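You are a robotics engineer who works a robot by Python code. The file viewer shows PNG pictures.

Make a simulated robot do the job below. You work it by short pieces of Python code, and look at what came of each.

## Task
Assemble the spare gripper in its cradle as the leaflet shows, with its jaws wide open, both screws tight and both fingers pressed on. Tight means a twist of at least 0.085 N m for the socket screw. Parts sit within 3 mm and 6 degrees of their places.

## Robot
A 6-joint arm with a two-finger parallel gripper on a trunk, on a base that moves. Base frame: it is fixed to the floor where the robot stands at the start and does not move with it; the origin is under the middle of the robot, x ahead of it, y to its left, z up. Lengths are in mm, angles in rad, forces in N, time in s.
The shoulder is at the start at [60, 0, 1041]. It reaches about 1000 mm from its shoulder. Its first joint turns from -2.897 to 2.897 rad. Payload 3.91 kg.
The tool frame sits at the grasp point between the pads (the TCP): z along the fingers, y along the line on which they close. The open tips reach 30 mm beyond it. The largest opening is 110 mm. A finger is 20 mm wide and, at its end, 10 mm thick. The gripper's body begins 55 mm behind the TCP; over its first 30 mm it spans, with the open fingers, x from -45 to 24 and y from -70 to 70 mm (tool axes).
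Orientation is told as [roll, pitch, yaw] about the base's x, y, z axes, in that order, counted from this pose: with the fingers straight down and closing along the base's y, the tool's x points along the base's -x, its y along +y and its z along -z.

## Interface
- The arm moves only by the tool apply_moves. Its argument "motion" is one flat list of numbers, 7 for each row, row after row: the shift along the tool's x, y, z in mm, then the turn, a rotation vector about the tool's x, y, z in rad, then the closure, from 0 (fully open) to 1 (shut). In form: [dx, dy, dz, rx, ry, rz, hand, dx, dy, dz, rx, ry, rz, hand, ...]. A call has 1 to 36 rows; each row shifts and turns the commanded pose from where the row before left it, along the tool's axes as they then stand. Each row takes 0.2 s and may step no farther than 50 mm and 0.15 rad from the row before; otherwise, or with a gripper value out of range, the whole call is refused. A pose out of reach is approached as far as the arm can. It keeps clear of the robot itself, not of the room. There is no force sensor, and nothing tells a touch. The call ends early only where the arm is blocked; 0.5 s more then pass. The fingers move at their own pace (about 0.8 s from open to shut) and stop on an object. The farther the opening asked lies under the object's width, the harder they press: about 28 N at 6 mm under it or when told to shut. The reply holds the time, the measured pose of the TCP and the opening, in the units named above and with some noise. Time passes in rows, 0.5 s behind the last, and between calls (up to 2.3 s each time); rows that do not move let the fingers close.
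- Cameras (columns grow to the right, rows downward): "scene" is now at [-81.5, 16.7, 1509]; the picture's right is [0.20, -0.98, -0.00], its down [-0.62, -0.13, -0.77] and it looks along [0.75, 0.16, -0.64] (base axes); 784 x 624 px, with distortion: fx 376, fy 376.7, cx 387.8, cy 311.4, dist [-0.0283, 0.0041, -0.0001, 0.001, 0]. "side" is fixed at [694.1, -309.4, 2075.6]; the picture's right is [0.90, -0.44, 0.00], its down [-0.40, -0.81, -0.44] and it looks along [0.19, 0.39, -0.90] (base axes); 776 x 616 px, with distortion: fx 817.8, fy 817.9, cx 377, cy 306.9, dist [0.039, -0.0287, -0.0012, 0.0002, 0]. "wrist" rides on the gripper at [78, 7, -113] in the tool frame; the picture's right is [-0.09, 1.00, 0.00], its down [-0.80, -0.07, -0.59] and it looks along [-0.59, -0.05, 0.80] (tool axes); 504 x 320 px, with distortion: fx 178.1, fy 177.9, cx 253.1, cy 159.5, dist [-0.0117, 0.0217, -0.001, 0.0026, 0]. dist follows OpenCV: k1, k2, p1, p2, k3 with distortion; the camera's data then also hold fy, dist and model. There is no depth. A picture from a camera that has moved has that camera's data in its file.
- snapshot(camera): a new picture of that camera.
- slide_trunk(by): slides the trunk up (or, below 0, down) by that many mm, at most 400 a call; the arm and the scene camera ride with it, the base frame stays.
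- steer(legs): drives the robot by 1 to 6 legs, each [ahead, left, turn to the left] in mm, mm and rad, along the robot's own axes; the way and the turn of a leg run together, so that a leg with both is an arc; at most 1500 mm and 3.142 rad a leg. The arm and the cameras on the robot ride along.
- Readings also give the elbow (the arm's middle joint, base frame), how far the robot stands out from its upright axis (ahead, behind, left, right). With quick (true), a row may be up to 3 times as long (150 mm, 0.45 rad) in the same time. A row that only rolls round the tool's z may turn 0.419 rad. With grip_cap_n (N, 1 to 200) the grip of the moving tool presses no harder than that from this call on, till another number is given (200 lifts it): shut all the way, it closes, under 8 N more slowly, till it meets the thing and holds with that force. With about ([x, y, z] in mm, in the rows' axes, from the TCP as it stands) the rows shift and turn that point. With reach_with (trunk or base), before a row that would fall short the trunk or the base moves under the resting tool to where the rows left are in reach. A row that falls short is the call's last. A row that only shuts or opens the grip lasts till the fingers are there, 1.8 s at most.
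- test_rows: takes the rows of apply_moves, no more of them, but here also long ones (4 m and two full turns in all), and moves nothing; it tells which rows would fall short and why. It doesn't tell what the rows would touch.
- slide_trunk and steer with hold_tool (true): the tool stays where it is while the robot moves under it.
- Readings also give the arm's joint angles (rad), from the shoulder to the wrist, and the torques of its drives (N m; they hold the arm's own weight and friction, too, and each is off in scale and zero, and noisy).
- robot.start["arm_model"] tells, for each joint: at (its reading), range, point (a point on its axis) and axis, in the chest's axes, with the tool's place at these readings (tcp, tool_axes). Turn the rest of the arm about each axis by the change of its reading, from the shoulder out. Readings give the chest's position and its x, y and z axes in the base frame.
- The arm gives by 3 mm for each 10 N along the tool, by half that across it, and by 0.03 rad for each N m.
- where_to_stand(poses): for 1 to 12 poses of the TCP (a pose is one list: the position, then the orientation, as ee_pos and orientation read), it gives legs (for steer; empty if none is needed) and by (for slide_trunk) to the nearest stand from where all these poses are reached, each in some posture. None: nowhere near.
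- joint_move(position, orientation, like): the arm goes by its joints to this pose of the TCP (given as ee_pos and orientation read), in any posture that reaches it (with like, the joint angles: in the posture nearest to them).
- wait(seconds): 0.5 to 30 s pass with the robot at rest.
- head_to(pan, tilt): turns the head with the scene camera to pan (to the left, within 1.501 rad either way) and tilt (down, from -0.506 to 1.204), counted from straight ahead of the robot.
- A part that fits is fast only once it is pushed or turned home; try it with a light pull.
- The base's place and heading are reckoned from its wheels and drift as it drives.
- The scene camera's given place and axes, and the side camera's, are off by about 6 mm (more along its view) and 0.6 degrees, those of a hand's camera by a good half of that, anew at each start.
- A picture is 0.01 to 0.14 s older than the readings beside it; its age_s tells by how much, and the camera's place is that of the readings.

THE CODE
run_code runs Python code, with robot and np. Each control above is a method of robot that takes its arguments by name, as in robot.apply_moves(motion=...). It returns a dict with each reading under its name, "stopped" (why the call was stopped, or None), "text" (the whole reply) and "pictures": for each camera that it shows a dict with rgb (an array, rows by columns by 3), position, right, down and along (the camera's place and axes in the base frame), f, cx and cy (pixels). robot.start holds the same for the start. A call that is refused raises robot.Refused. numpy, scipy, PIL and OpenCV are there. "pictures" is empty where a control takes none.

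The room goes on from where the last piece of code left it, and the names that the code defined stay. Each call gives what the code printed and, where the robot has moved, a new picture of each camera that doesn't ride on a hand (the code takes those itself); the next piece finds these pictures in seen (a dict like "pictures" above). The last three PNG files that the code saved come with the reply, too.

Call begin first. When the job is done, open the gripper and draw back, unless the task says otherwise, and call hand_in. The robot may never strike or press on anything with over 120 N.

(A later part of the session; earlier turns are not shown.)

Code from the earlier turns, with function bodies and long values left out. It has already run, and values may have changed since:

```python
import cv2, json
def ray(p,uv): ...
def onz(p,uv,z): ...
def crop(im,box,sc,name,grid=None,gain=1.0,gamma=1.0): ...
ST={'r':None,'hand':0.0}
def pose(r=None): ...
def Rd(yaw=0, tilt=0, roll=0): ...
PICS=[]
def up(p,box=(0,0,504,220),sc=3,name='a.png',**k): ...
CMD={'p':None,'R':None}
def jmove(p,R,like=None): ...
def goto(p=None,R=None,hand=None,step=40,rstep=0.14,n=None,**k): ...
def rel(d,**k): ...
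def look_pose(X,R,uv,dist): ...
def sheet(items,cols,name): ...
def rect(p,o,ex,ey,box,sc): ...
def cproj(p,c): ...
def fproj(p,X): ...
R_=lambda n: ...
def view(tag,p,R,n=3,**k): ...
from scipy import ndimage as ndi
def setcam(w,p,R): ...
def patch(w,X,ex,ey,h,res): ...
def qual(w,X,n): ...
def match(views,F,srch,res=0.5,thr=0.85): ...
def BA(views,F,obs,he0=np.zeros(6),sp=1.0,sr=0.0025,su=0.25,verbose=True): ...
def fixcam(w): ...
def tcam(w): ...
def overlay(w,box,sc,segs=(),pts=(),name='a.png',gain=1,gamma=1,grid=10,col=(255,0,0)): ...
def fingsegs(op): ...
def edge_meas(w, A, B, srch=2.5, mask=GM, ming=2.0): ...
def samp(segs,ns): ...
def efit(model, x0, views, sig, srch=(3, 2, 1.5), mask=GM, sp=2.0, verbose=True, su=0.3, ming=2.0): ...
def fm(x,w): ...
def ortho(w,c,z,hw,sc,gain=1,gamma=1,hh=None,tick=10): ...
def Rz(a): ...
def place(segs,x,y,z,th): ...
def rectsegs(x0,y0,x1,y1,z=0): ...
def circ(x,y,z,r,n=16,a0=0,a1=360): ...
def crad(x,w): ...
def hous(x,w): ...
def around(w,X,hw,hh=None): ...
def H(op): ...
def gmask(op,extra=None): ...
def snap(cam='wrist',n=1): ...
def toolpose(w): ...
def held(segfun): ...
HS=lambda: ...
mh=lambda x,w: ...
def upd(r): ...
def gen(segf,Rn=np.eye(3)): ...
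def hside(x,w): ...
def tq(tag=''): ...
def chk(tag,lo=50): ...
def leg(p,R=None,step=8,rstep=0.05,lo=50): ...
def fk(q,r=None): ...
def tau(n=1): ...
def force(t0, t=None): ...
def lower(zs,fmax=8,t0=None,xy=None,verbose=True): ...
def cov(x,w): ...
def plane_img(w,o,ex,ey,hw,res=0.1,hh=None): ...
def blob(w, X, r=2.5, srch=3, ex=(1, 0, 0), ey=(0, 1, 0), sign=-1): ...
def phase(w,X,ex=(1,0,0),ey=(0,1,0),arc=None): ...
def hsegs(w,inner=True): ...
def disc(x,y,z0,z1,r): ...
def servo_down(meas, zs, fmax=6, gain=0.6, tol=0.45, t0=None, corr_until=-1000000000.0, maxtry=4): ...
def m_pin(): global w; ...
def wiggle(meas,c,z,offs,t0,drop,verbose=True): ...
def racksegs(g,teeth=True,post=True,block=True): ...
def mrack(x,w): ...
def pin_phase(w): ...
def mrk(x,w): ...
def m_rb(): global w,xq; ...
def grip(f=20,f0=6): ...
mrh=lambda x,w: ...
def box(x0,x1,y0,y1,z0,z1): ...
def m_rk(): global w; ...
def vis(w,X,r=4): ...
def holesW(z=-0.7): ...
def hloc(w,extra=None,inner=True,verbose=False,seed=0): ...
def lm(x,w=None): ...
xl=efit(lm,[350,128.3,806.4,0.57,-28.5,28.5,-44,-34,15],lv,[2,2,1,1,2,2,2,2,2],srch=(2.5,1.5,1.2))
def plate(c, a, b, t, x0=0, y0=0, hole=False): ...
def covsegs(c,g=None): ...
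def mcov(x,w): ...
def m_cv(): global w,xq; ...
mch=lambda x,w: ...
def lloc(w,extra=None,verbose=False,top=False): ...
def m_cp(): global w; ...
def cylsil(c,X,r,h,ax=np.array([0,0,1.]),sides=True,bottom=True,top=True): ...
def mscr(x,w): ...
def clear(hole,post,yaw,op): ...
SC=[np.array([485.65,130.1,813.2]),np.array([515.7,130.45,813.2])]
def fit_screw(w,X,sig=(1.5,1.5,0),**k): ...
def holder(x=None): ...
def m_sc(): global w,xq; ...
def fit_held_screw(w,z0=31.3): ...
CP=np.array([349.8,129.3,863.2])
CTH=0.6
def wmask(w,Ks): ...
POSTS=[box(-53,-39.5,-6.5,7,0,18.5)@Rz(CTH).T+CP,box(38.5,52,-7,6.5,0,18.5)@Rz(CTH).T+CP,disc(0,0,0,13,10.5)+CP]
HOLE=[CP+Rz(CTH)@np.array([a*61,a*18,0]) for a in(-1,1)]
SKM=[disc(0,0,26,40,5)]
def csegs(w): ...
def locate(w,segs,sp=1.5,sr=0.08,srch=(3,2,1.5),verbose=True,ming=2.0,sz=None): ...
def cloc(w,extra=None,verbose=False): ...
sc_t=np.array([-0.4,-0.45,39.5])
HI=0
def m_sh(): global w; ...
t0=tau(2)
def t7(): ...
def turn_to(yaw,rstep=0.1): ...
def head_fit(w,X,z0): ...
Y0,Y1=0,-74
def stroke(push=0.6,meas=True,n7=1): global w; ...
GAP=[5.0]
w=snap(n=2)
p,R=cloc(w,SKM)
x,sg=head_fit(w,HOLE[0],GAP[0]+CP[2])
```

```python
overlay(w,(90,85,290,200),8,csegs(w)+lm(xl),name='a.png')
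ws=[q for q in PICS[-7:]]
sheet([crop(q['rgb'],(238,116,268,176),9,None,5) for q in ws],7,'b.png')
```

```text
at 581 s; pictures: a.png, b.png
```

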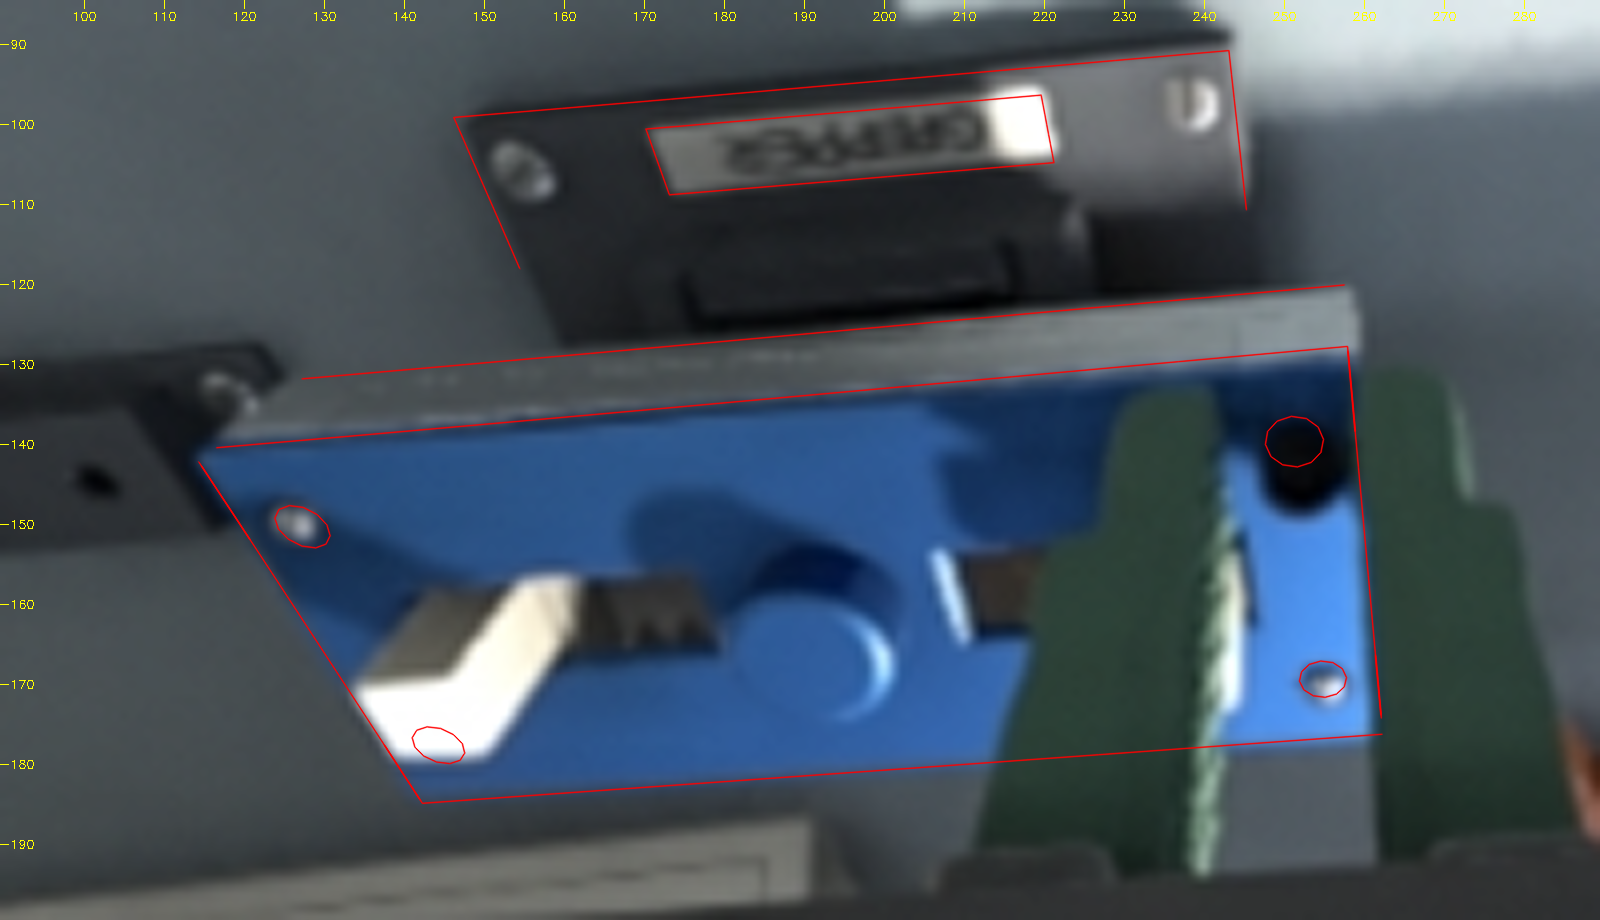

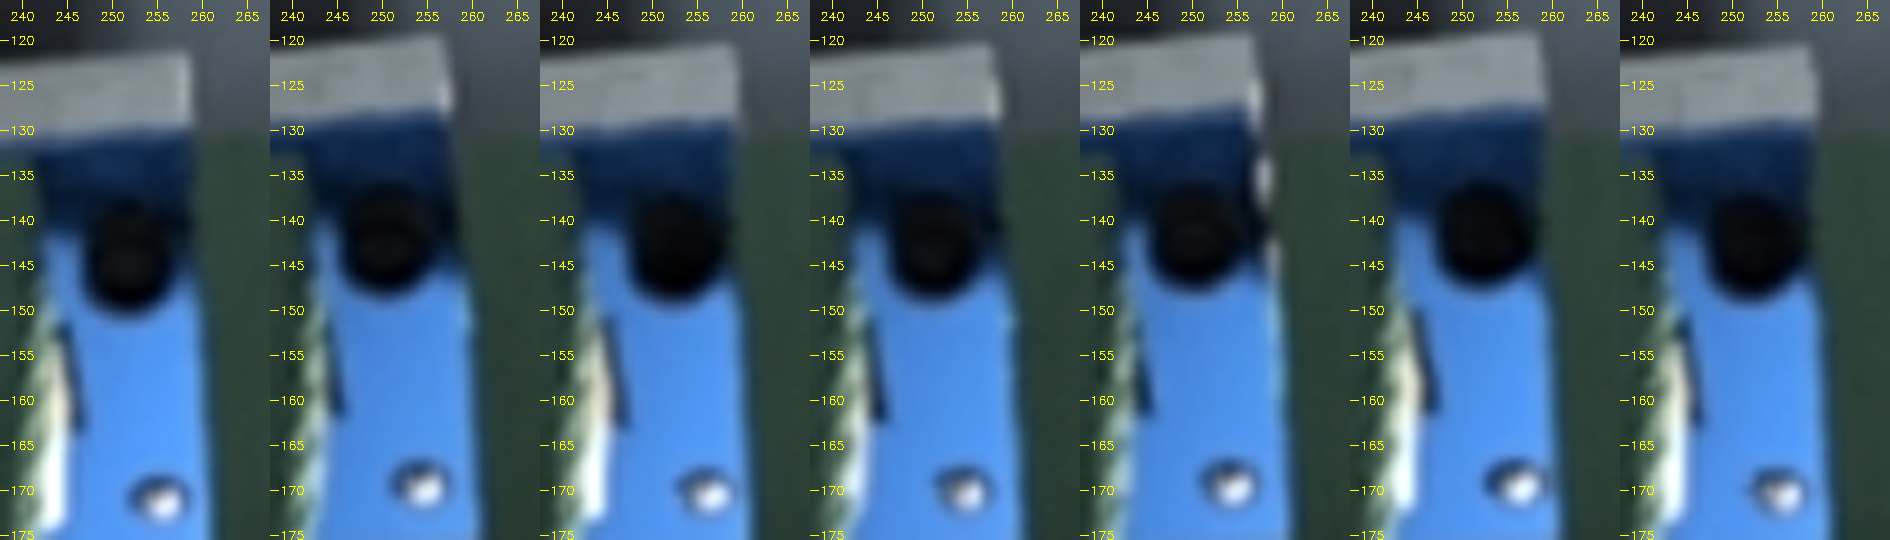

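```python
def rowedge(q,col,r0,r1,ch,sign,hw=1.5):
    rr=np.arange(r0-3,r1+3,0.05).astype(np.float32);f=ch(q['rgb'].astype(np.float32));pr=0
    for c in np.linspace(col-hw,col+hw,5): pr=pr+cv2.remap(f,(rr*0+c)[None].astype(np.float32),rr[None],cv2.INTER_CUBIC)[0]
    g=sign*ndi.gaussian_filter1d(pr,10,order=1);g[:60]=-9;g[-60:]=-9
    return float(rr[g.argmax()])
def gap_left(q):
    im=q['rgb'].astype(float).sum(2);pr=ndi.gaussian_filter1d(im[143:148,243:260].mean(0),1.5);c=243+pr.argmin()
    a=rowedge(q,c,124,133,lambda f:f[...,0],-1);b=rowedge(q,c,143,153,lambda f:f[...,2],1,1);d=rowedge(q,c+3,172,182,lambda f:f[...,2],-1)
    t=tcam(q)
    # height of the cover from its width, then the head's top from its far edge
    def X(uv,z): return onz(t,uv,z)
    zc=32.0;ya=X((c,a),zc+3.3)[0];yd=X((c+3,d),zc)[0];xh=(ya+yd)/2+18
    o,dd=ray(t,(c,b));zt=o[2]+dd[2]*((xh-4.25)-o[0])/dd[0]
    return round(zc-zt-5,2),round(ya-yd,2)
print([gap_left(q) for q in ws])
```

```text
[(np.float64(4.38), np.float64(55.94)), (np.float64(3.64), np.float64(55.59)), (np.float64(3.56), np.float64(56.0)), (np.float64(3.64), np.float64(55.38)), (np.float64(3.26), np.float64(55.82)), (np.float64(3.01), np.float64(55.88)), (np.float64(3.12), np.float64(55.65))]
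at 581 s; pictures: none, as the robot has not moved
```

```python
def stroke(push=0.0,n7=1,gf=None,rstep=0.12,tag=''):
    global w
    goto(hand=H(15)); turn_to(Y0,0.3); b=t7()
    w=snap(n=2);g=gf(w) if gf else None;z=pose()[0][2]
    goto(hand=1.0,grip_cap_n=200);op=ST['r']['opening']
    if push: rel([0,0,-push])
    f0=force(t0)
    turn_to(Y1,rstep);T=[t7()]
    for i in range(n7-1): upd(robot.wait(seconds=0.5));T.append(t7())
    f=force(t0)
    if push: rel([0,0,push])
    print(tag,'gap',g and float(g[0]),'z',z,'op',op,ST['r']['opening'],'F',f0.round(1),f.round(1),'t7',b,'->',round(np.mean(T),3))
    return np.mean(T)
goto([288.8,109.8,894.3],step=2)
for i in range(14):
    T=stroke(gf=gap_left,n7=3,tag=i)
    if T>-0.08: break
```

```text
0 gap 2.81 z 894.7 op 9.1 9.0 F [-0.5 -0.  -0.3] [ 1.9  0.7 -1.6] t7 -0.15 -> -0.187
1 gap 2.13 z 894.0 op 8.9 8.9 F [-0.1  0.7  2. ] [-1.   0.5 -1.2] t7 -0.16 -> -0.133
2 gap 2.51 z 895.5 op 8.5 8.4 F [-1.6  0.9 -1.6] [ 1.9  0.7 -1.4] t7 -0.1 -> -0.167
3 gap 2.16 z 894.3 op 8.3 8.3 F [-0.9 -0.3  0.4] [-1.7  0.2  1.7] t7 -0.12 -> -0.167
4 gap 2.4 z 894.8 op 8.9 8.7 F [ 0.3  0.6 -0.3] [-3.8 -1.3  1.3] t7 -0.1 -> -0.117
5 gap 1.85 z 895.2 op 9.0 9.0 F [-1.8  0.4  0.1] [0.6 1.4 1.4] t7 -0.11 -> -0.167
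6 gap 1.18 z 894.2 op 9.0 8.9 F [ 1.   0.4 -0.5] [ 2.2  0.2 -0.5] t7 -0.12 -> -0.143
7 gap 1.3 z 894.6 op 8.6 8.6 F [ 1.3  0.6 -1.1] [ 0.5 -1.9  1.2] t7 -0.11 -> -0.13
8 gap 1.34 z 895.0 op 8.7 8.6 F [-1.2  0.   2.5] [-2.   0.5  1.8] t7 -0.13 -> -0.203
9 gap 1.2 z 894.6 op 9.0 8.9 F [-1.   0.6  1.3] [-1.4  1.2  1.9] t7 -0.1 -> -0.213
10 gap 0.41 z 894.4 op 9.1 9.0 F [-0.1 -0.1  1.6] [1.1 1.1 1.5] t7 -0.09 -> -0.157
11 gap 0.45 z 895.3 op 8.7 8.7 F [0.5 0.5 2.1] [-2.   0.9  4.1] t7 -0.17 -> -0.153
12 gap 0.09 z 893.3 op 8.3 8.3 F [0.4 1.3 1.7] [-1.3  0.  -0.7] t7 -0.08 -> -0.12
13 gap -0.24 z 893.7 op 8.7 8.7 F [ 0.5 -0.2 -0.8] [-1.4  0.6  2.1] t7 -0.12 -> -0.103
at 672 s; pictures: scene, side
```

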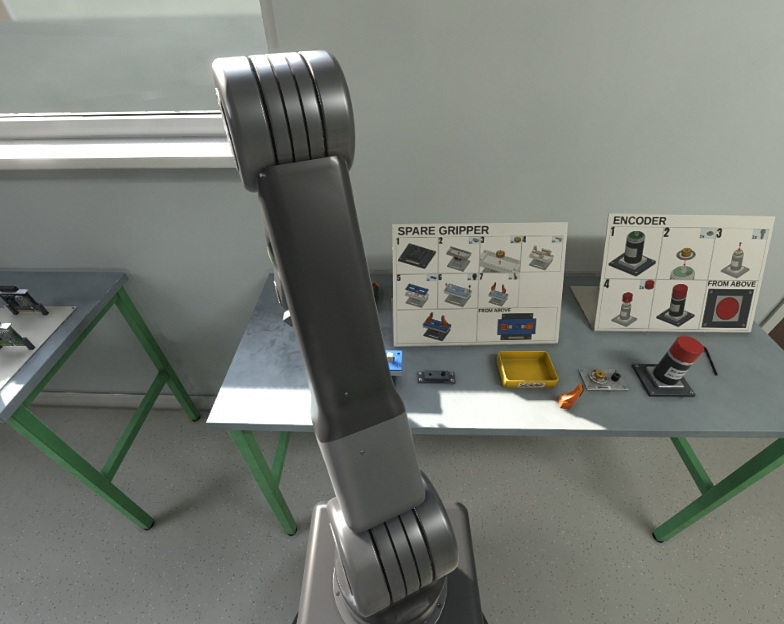

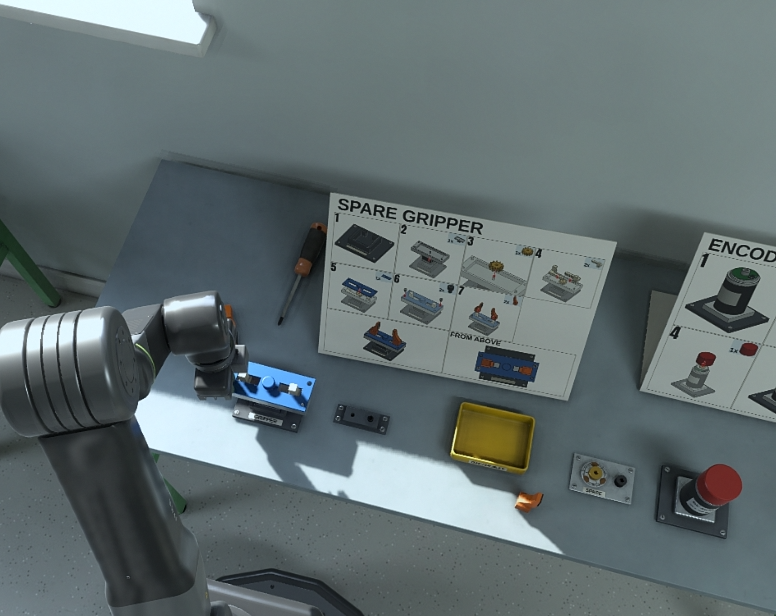

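```python
def tstroke(gf=None,nst=8,tag='',shut=True):
    global w
    goto(hand=H(15)); turn_to(Y0,0.3); b=t7()
    w=snap(n=2);g=gf(w) if gf else None
    if shut: goto(hand=1.0,grip_cap_n=200)
    op=ST['r']['opening'];T=[]
    for y in np.linspace(Y0,Y1,nst+1)[1:]:
        turn_to(y,0.1);T.append(t7())
    T2=[]
    for i in range(4): upd(robot.wait(seconds=0.5));T2.append(t7())
    print(tag,'gap',g and float(g[0]),'op',op,ST['r']['opening'],'F',force(t0).round(1),'t7',b,'->',np.round(T,2),'mean',np.mean(T).round(3),'rest',np.mean(T2).round(3))
    return np.mean(T),np.mean(T2)
for i in range(4): tstroke(gap_left,tag=i)
```

```text
0 gap 0.14 op 8.3 9.0 F [-1.5  1.2  1.9] t7 -0.1 -> [-0.05 -0.07 -0.11 -0.12 -0.16 -0.1  -0.07 -0.05] mean -0.091 rest -0.14
1 gap -0.35 op 8.5 8.8 F [-1.9  1.1  2.2] t7 -0.14 -> [-0.06 -0.1  -0.18 -0.11 -0.09 -0.09 -0.06 -0.05] mean -0.092 rest -0.125
2 gap -0.14 op 8.5 8.8 F [-2.1  0.3  1.8] t7 -0.11 -> [-0.06 -0.01 -0.14 -0.09 -0.09 -0.11 -0.05 -0.08] mean -0.079 rest -0.12
3 gap 0.17 op 8.5 8.8 F [-1.7  1.2  1.6] t7 -0.12 -> [-0.06 -0.01 -0.17 -0.2  -0.12 -0.14 -0.11 -0.09] mean -0.112 rest -0.125
at 716 s; pictures: scene, side
```

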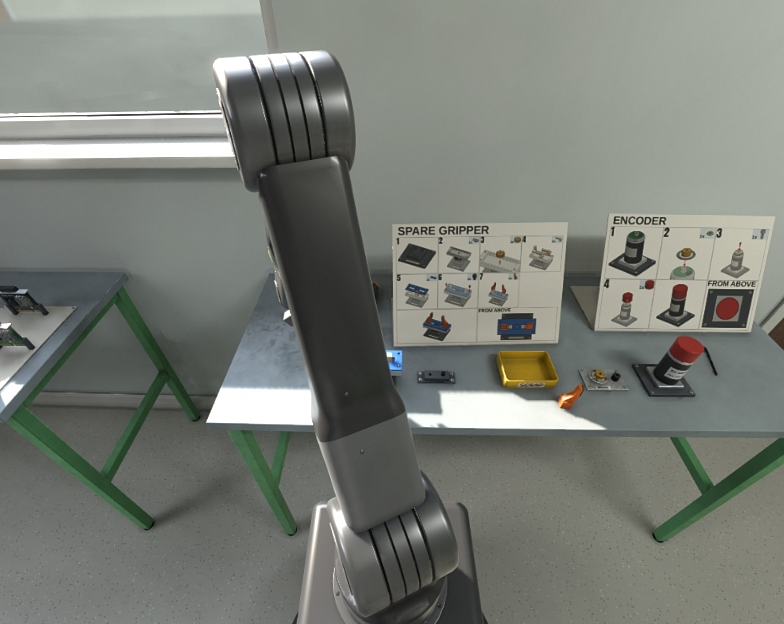

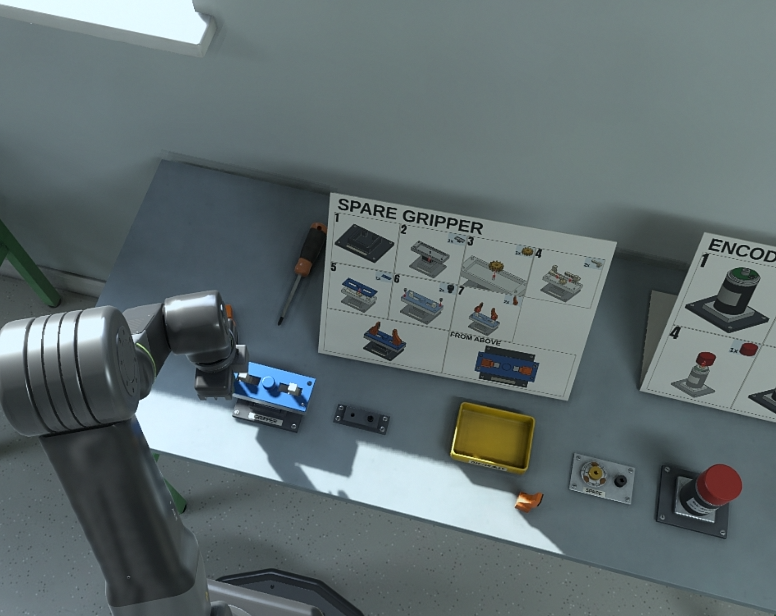

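```python
for i in range(2): tstroke(gap_left,tag='open',shut=False)
tstroke(gap_left,tag='shut')
goto(hand=H(15)); turn_to(-35,0.3); rel([0,0,35],step=6)
w=view('k3',[300,130,925],Rd(0),hand=H(50),step=15)
up(w,box=(150,60,330,180),sc=8)
```

```text
open gap 0.12 op 14.4 14.6 F [ 0.6 -0.5  1.3] t7 -0.18 -> [-0.14 -0.13 -0.12 -0.17 -0.11 -0.12 -0.12 -0.1 ] mean -0.126 rest -0.148
open gap 0.03 op 14.8 14.8 F [-1.7  0.2  1.8] t7 -0.14 -> [-0.13 -0.17 -0.14 -0.25 -0.14 -0.13 -0.17 -0.13] mean -0.158 rest -0.125
shut gap -0.09 op 8.1 8.7 F [-1.6  1.3  1.9] t7 -0.1 -> [-0.06 -0.04 -0.04 -0.09 -0.21 -0.07 -0.07 -0.05] mean -0.079 rest -0.12
k3 cmd [300. 130. 925.] [-0. -0.  0.] err [ 0.5 -1.1 -1.7] [-0.06  0.17 -0.34] open 49.7 q [-0.374, 0.604, 0.0, 1.773, 0.002, 0.763, 0.408] t 751.8
at 752 s; pictures: scene, side, a.png
```

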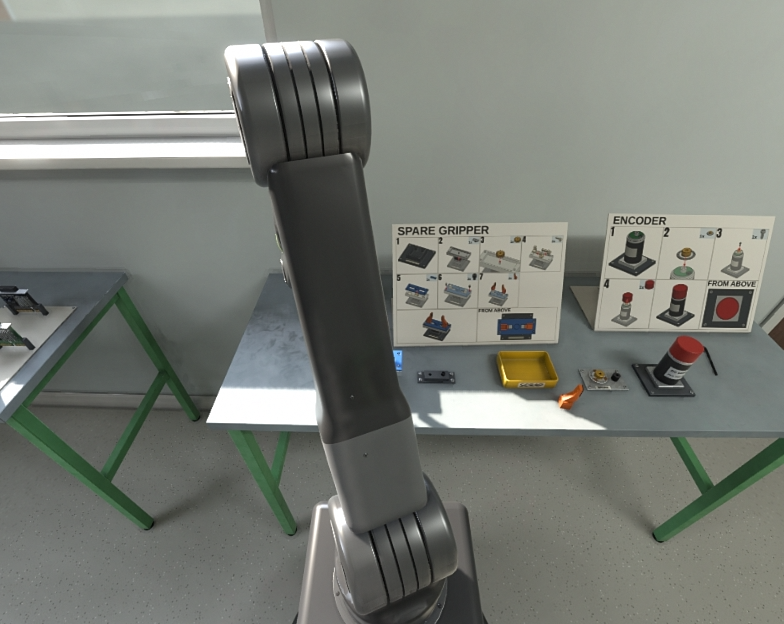

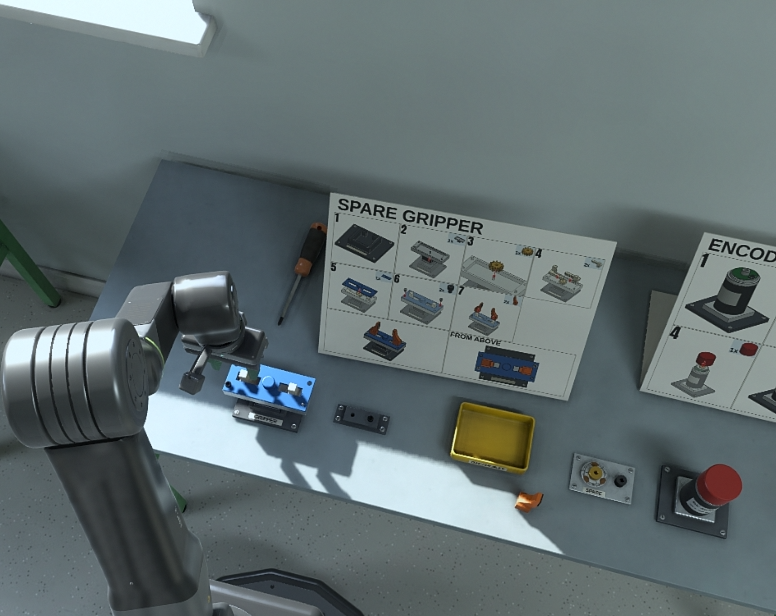

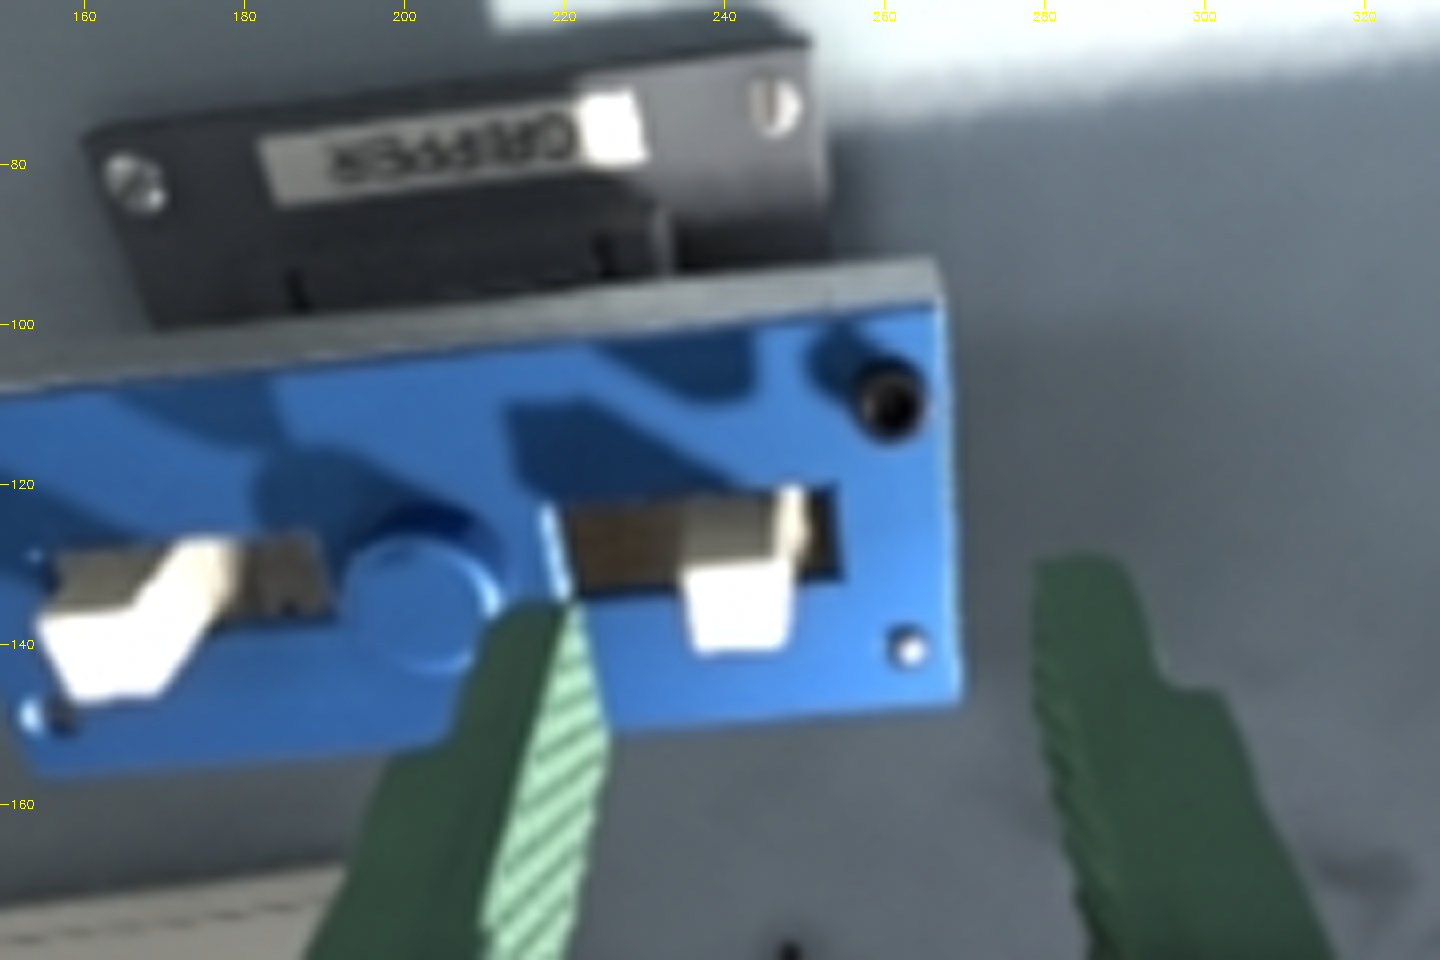

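```python
def cfit(w,verbose=True):
    # cover pose (x,y,z,th) in the picture's own frame
    w['mask']=wmask(dict(w,mask=gmask(w['open'])),POSTS)
    def m(x,w_):
        c=(w_['position']-CP)@Rz(CTH)
        return place(plate(c,68.1,28.1,3.3)+[circ(a*61,-a*18,-.3,3.1,12) for a in(-1,1)],*x)
    return efit(m,list(CP)+[CTH],[w],[2,2,0.8,1.5],srch=(3.5,2,1.2),verbose=verbose,ming=3)
def posts(w,x,guess=(-45,45)):
    out=[]
    for g in guess:
        m=lambda y,w_:place(place(rectsegs(-5.75,-5.75,5.75,5.75),y[0],y[1],17.8,0),*x)
        best=None
        y=efit(m,[g,0],[dict(w,mask=gmask(w['open']))],[4,1],srch=(4,2,1.2),verbose=False);out.append(y.round(2))
    return out
x=cfit(w);print(posts(w,x,(-43,43)))
ortho_=ortho(w,x[:2],x[2]+17.8,75,8,hh=35);sheet([ortho_],1,'a.png');print(x)
```

```text
fit [350.65 128.76 863.65  -0.08] sd [0.12 0.13 0.24 0.14] n 136 med 0.18
[array([-40.26,  -0.02]), array([39.83, -1.04])]
[350.647 128.762 863.655  -0.084]
at 752 s; pictures: a.png
```

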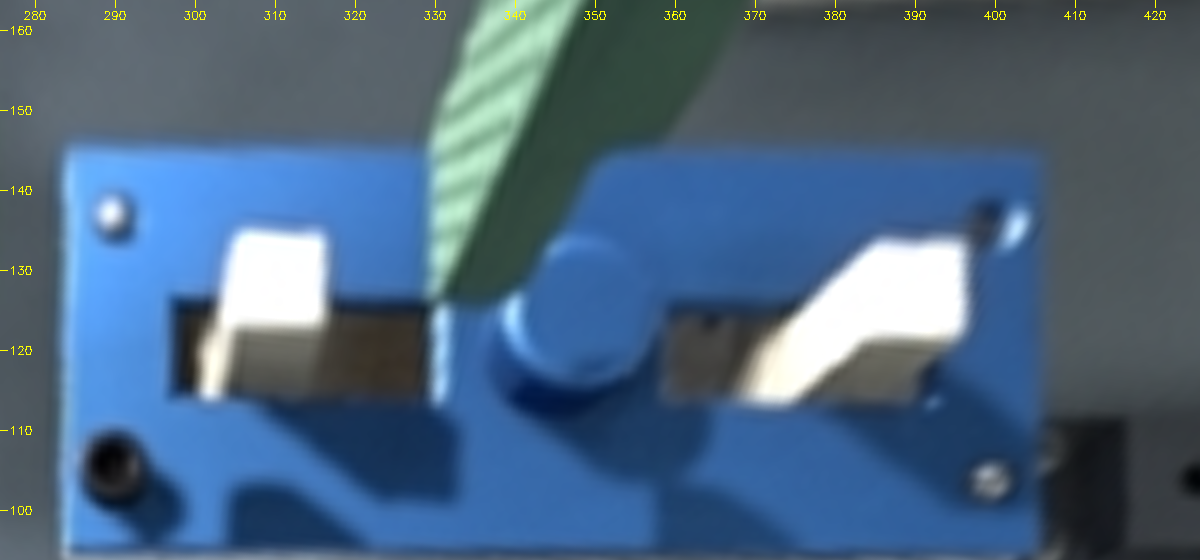

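```python
ws=[q for q in PICS[-30:-1] if q['cam']=='wrist']
def rpost(q):
    im=q['rgb'].astype(float).min(2)[168:180,125:175];m=im>235;return round(125+np.nonzero(m)[1].mean(),1) if m.any() else None
print([rpost(q) for q in ws])
```

```text
[None, np.float64(146.4), np.float64(145.4), np.float64(146.8), np.float64(145.4), np.float64(145.0), np.float64(146.9), np.float64(145.7), np.float64(145.4), np.float64(145.4), np.float64(146.3), np.float64(145.6), np.float64(144.8), np.float64(146.7), np.float64(145.4), np.float64(144.8), np.float64(145.9), np.float64(147.2), np.float64(146.5), np.float64(147.8), np.float64(147.3), np.float64(147.4), np.float64(149.8), np.float64(148.8), np.float64(149.8), np.float64(150.3), np.float64(149.8), np.float64(149.2), np.float64(150.0)]
at 752 s; pictures: none, as the robot has not moved
```

```python
def center_on_cover(z,off=(0,0),n=4,tol=0.4):
    global w
    for i in range(n):
        w=snap(n=2);x=cfit(w,False);p,R=toolpose(w);e=(p+R@np.array([0,-0.3,30]))[:2]-(x[:2]+Rz(x[3])[:2,:2]@np.array(off))
        print('e',e.round(2),'h',round(p[2]-30-x[2],1),'th',round(x[3],2))
        if np.abs(e).max()<tol: break
        goto([CMD['p'][0]-.8*e[0],CMD['p'][1]-.8*e[1],z],step=3)
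    return x
goto([349.5,128.3,922],Rd(0),hand=H(36),step=15);x=center_on_cover(922,tol=.6)
goto([CMD['p'][0],CMD['p'][1],900],step=5);x=center_on_cover(900,tol=.5);t0=tau(2)
for op in (46,52,56,60):
    goto(hand=H(op),grip_cap_n=8);upd(robot.wait(seconds=0.5));w=snap(n=2);x=cfit(w,False);print(op,ST['r']['opening'],force(t0).round(1),posts(w,x,(-max(40,op/2+15.8),max(40,op/2+15.8))))
up(w,box=(160,90,340,190),sc=8)
```

```text
e [-0.23 -0.74] h 26.8 th -0.08
e [0.34 0.22] h 27.3 th -0.1
e [-0.34  0.69] h 6.0 th -0.02
e [0.26 0.47] h 5.6 th -0.05
46 45.6 [ 0.   0.1 -0.6] [array([-40.65,   0.03]), array([40.93, -1.82])]
52 51.7 [ 0.2  0.2 -0.9] [array([-42.97,  -0.43]), array([42.17, -1.48])]
56 55.7 [-0.1  0.1 -0.5] [array([-44.69,  -0.49]), array([44.84, -1.57])]
60 59.6 [-0.   0.1 -0.6] [array([-46.82,  -0.68]), array([46.42,  0.25])]
at 761 s; pictures: scene, side, a.png
```

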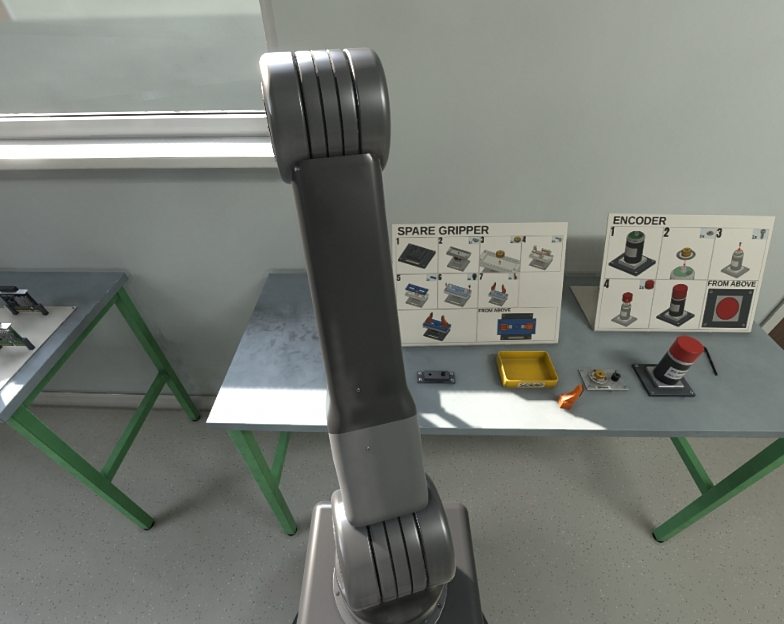

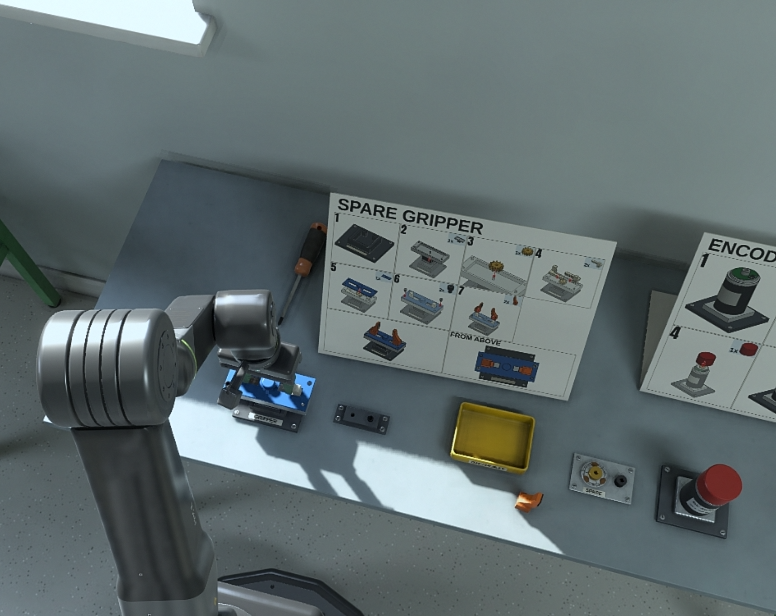

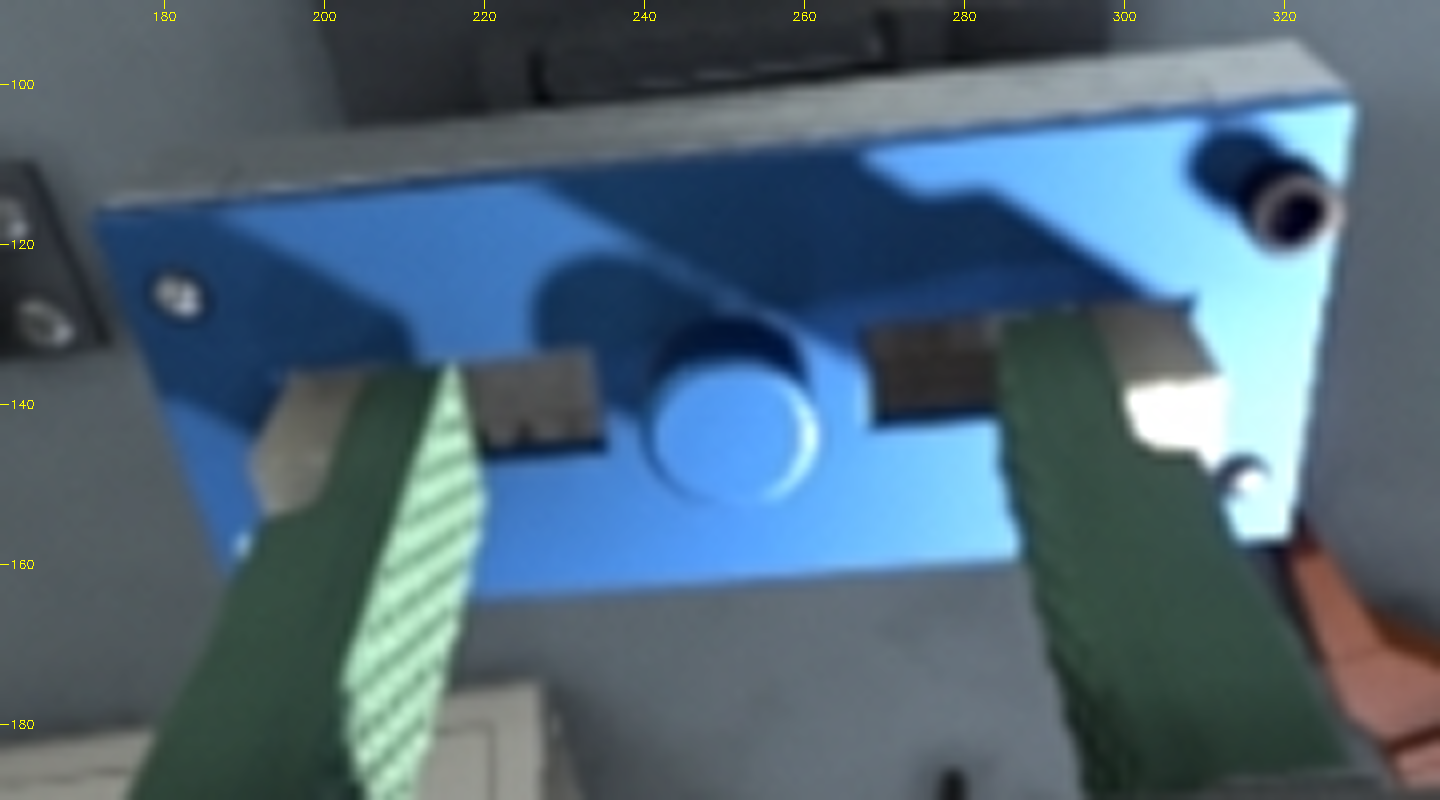

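```python
goto(hand=H(40)); upd(robot.wait(seconds=0.5)); rel([0,0,28],step=7); upd(robot.wait(seconds=0.5))
w=snap(n=3);x=cfit(w);print(posts(w,x,(-46,46)));CP=np.array([x[0],x[1],863.2]);CTH=x[3]
SCX=SC[1]
goto([400,125,935],hand=H(20));goto([514.5,129.3,930],step=25);jmove([514.5,129.3,870],Rd(0),like=ST['r']['joint angles'])
goto([514.5,129.3,858],step=4);t0=tau(2)
servo_down(m_sc,[854,851,849,847,846,845,844,843,842,841],t0=t0,fmax=2.5,tol=0.4,corr_until=1.5)
e0=m_sc();c=CMD['p'].copy();goto([c[0]-.8*e0[0],c[1]-.8*e0[1],c[2]+1.5],step=3)
for i in range(4):
    e=m_sc();f=force(t0);print(CMD['p'],e.round(2),f.round(1),np.round(fproj(w,xq)[0],2))
    if abs(e[0])<0.5 and abs(e[1])<0.45: break
    rel([-0.6*e[0],-0.6*e[1],0])
overlay(w,(220,110,285,165),14,cylsil(w['position'],xq,4.45,5.2),gamma=.6)
```

```text
fit [349.81 129.96 863.07   0.42] sd [0.11 0.15 0.26 0.14] n 123 med 0.26
[array([-46.96,  -0.53]), array([46.27, -1.31])]
cmd [514.6 129.7 854. ] e [-0.12 -0.26 10.83] F [-0.4  0.1 -0.6] op 21.1 k 0
cmd [514.7 129.9 851. ] e [-0.4   0.44  7.24] F [ 0.  -0.1  0.1] op 21.1 k 0
cmd [514.9 129.6 849. ] e [ 0.22 -0.05  6.6 ] F [-0.   0.1  0. ] op 21.1 k 0
cmd [514.6 128.5 847. ] e [ 0.45 -0.98  3.32] F [-0.2  0.1  1.2] op 19.9 k 4
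cmd [514.3 129.1 846. ] e [-0.05  0.45  2.24] F [ 0.2  0.4 -0.6] op 19.9 k 0
cmd [514.4 128.8 845. ] e [0.31 0.35 1.09] F [-0.6  0.1  1.1] op 19.9 k 0
cmd [514.4 128.8 844. ] e [0.27 0.09 0.77] F [-0.6 -0.   0.7] op 19.9 k 0
cmd [514.4 129.7 843. ] e [-0.3  -0.82  1.75] F [2.2 0.9 3.1] op 20.5 k 2
[514.632 130.394 844.5  ] [-1.17 -0.17  2.77] [ 0.2  0.3 -0.8] [249.61 140.04]
[515.337 130.493 844.5  ] [0.09 0.29 2.42] [ 0.2  0.5 -1.1] [250.91 139.69]
at 781 s; pictures: scene, side, a.png
```

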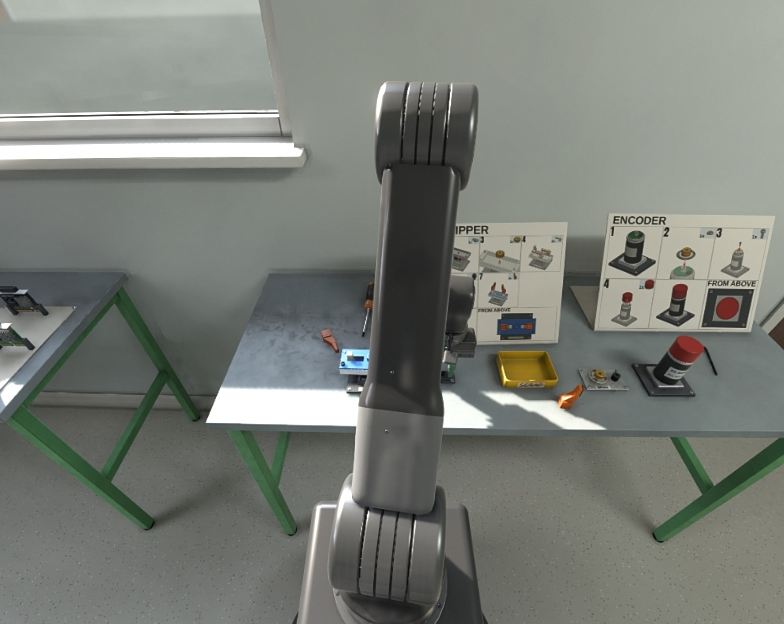

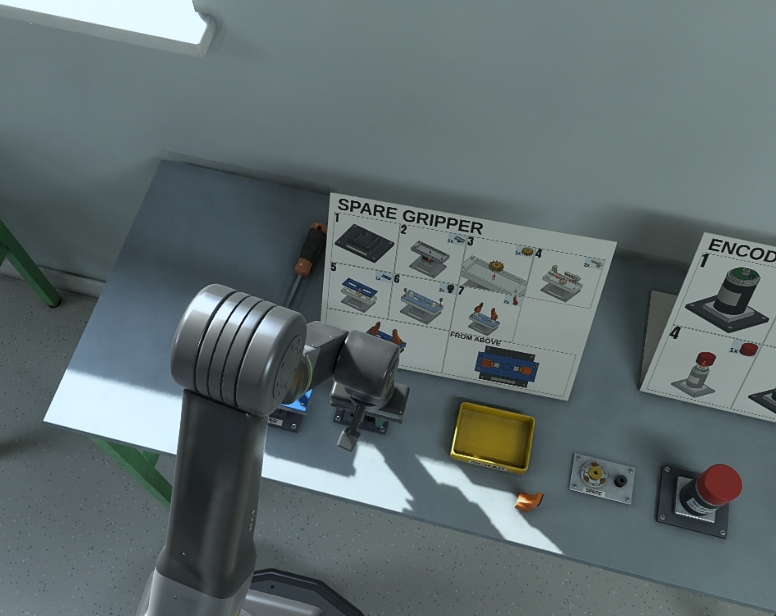

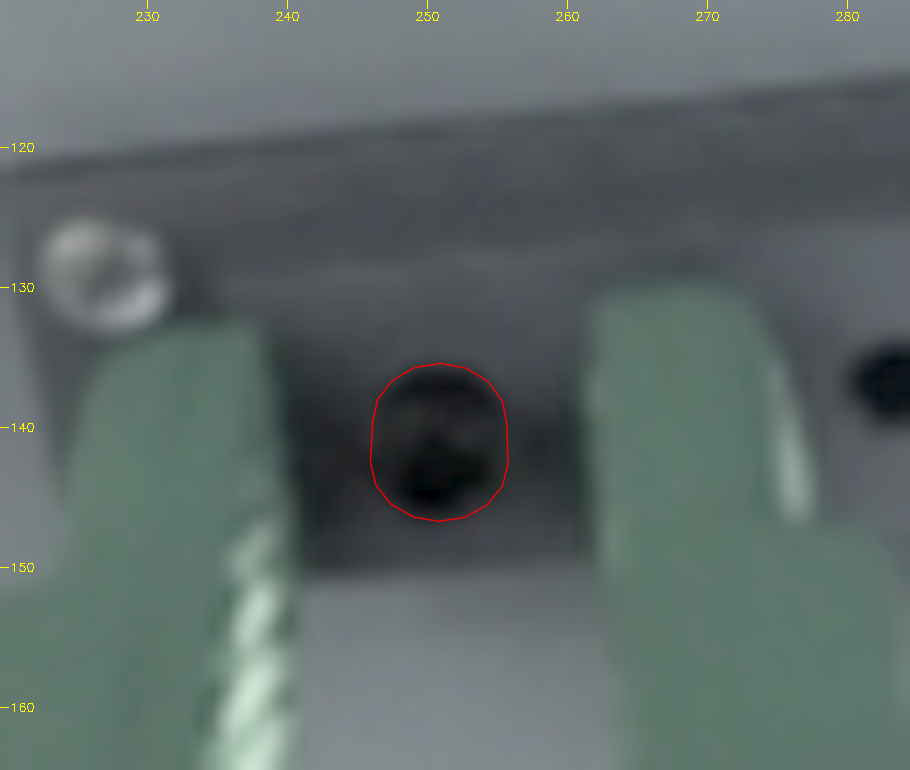

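```python
rel([0,-0.2,-0.4]);e=m_sc();print(e,force(t0),fproj(w,xq))
grip(28); print(force(t0))
for dz in (2,2,2,2,3,4): rel([0,0,dz],step=2)
chk('out',5)
goto([514,105,875],step=5); goto([514,55,875],step=8); upd(robot.wait(seconds=0.5)); w=snap(n=4); chk('',5)
xsh,sg=fit_held_screw(w);overlay(tcam(w),(230,115,272,165),14,sg,name='b.png',gamma=.7)
HOLE=[CP+Rz(CTH)@np.array([a*61,a*18,0]) for a in(-1,1)];HI=1
leg([480,100,928],step=10,lo=5);leg([411,147.5,928],Rd(0),step=10,lo=5)
jmove([HOLE[1][0]-0.5,HOLE[1][1]-1,912],Rd(0),like=ST['r']['joint angles']);upd(robot.wait(seconds=0.5))
def cfit2(w,extra=SKM,verbose=False):
    w['mask']=wmask(dict(w,mask=gmask(w['open'],extra)),POSTS)
    def m(x,w_):
        c=(w_['position']-CP)@Rz(CTH);S=plate(c,68.1,28.1,3.3)+[circ(a*61,-a*18,-.3,3.1,12) for a in(-1,1)]
        for a in(-1,1):
            zx=-3.3 if c[0]*a>68 else 0
            S+=[[(a*68.1,-27.5,zx),(a*68.1,-10,zx)]]*2
        return place(S,*x)
    x=efit(m,list(CP)+[CTH],[w],[2,2,0.7,1.0],srch=(3.5,2,1.2),verbose=verbose,ming=3);return x,m(x,w)
def m_sh():
    global w,xq,sgq
    w=snap();xq,sgq=cfit2(w);p,R=toolpose(w);a=2*HI-1;return p+R@sc_t-(xq[:3]+Rz(xq[3])@np.array([a*61,a*18,0]))
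print(m_sh(),xq)
overlay(w,(210,70,410,180),8,sgq+place([circ(61,18,0,3.4)],*xq))
```

```text
[0.121 0.359 2.437] [-0.026  0.181 -0.016] [[250.936 139.617]]
grip 9.4 8.5
[-0.084  0.145  0.362]
out open 8.5 tq [-0.23, -21.5, 0.35, -3.7, -0.42, 0.1, -0.13] t 788.8
 open 8.5 tq [0.38, -17.34, 0.47, -3.33, -0.38, 0.07, -0.14] t 792.7
fit [-0.15 -0.46  7.6 ] sd [0.32 0.22 0.82] n 16 med 0.05
[480. 100. 928.] open 8.5 tq [0.8, -17.28, 0.43, -4.74, -0.49, -0.01, -0.18] t 794.8
[411. 148. 928.] open 8.5 tq [0.83, -19.54, 0.36, -5.48, -0.5, -0.02, -0.19] t 797.0
[-0.716  0.246  9.612] [349.965 131.264 862.729  -0.059]
at 798 s; pictures: scene, side, b.png, a.png
```

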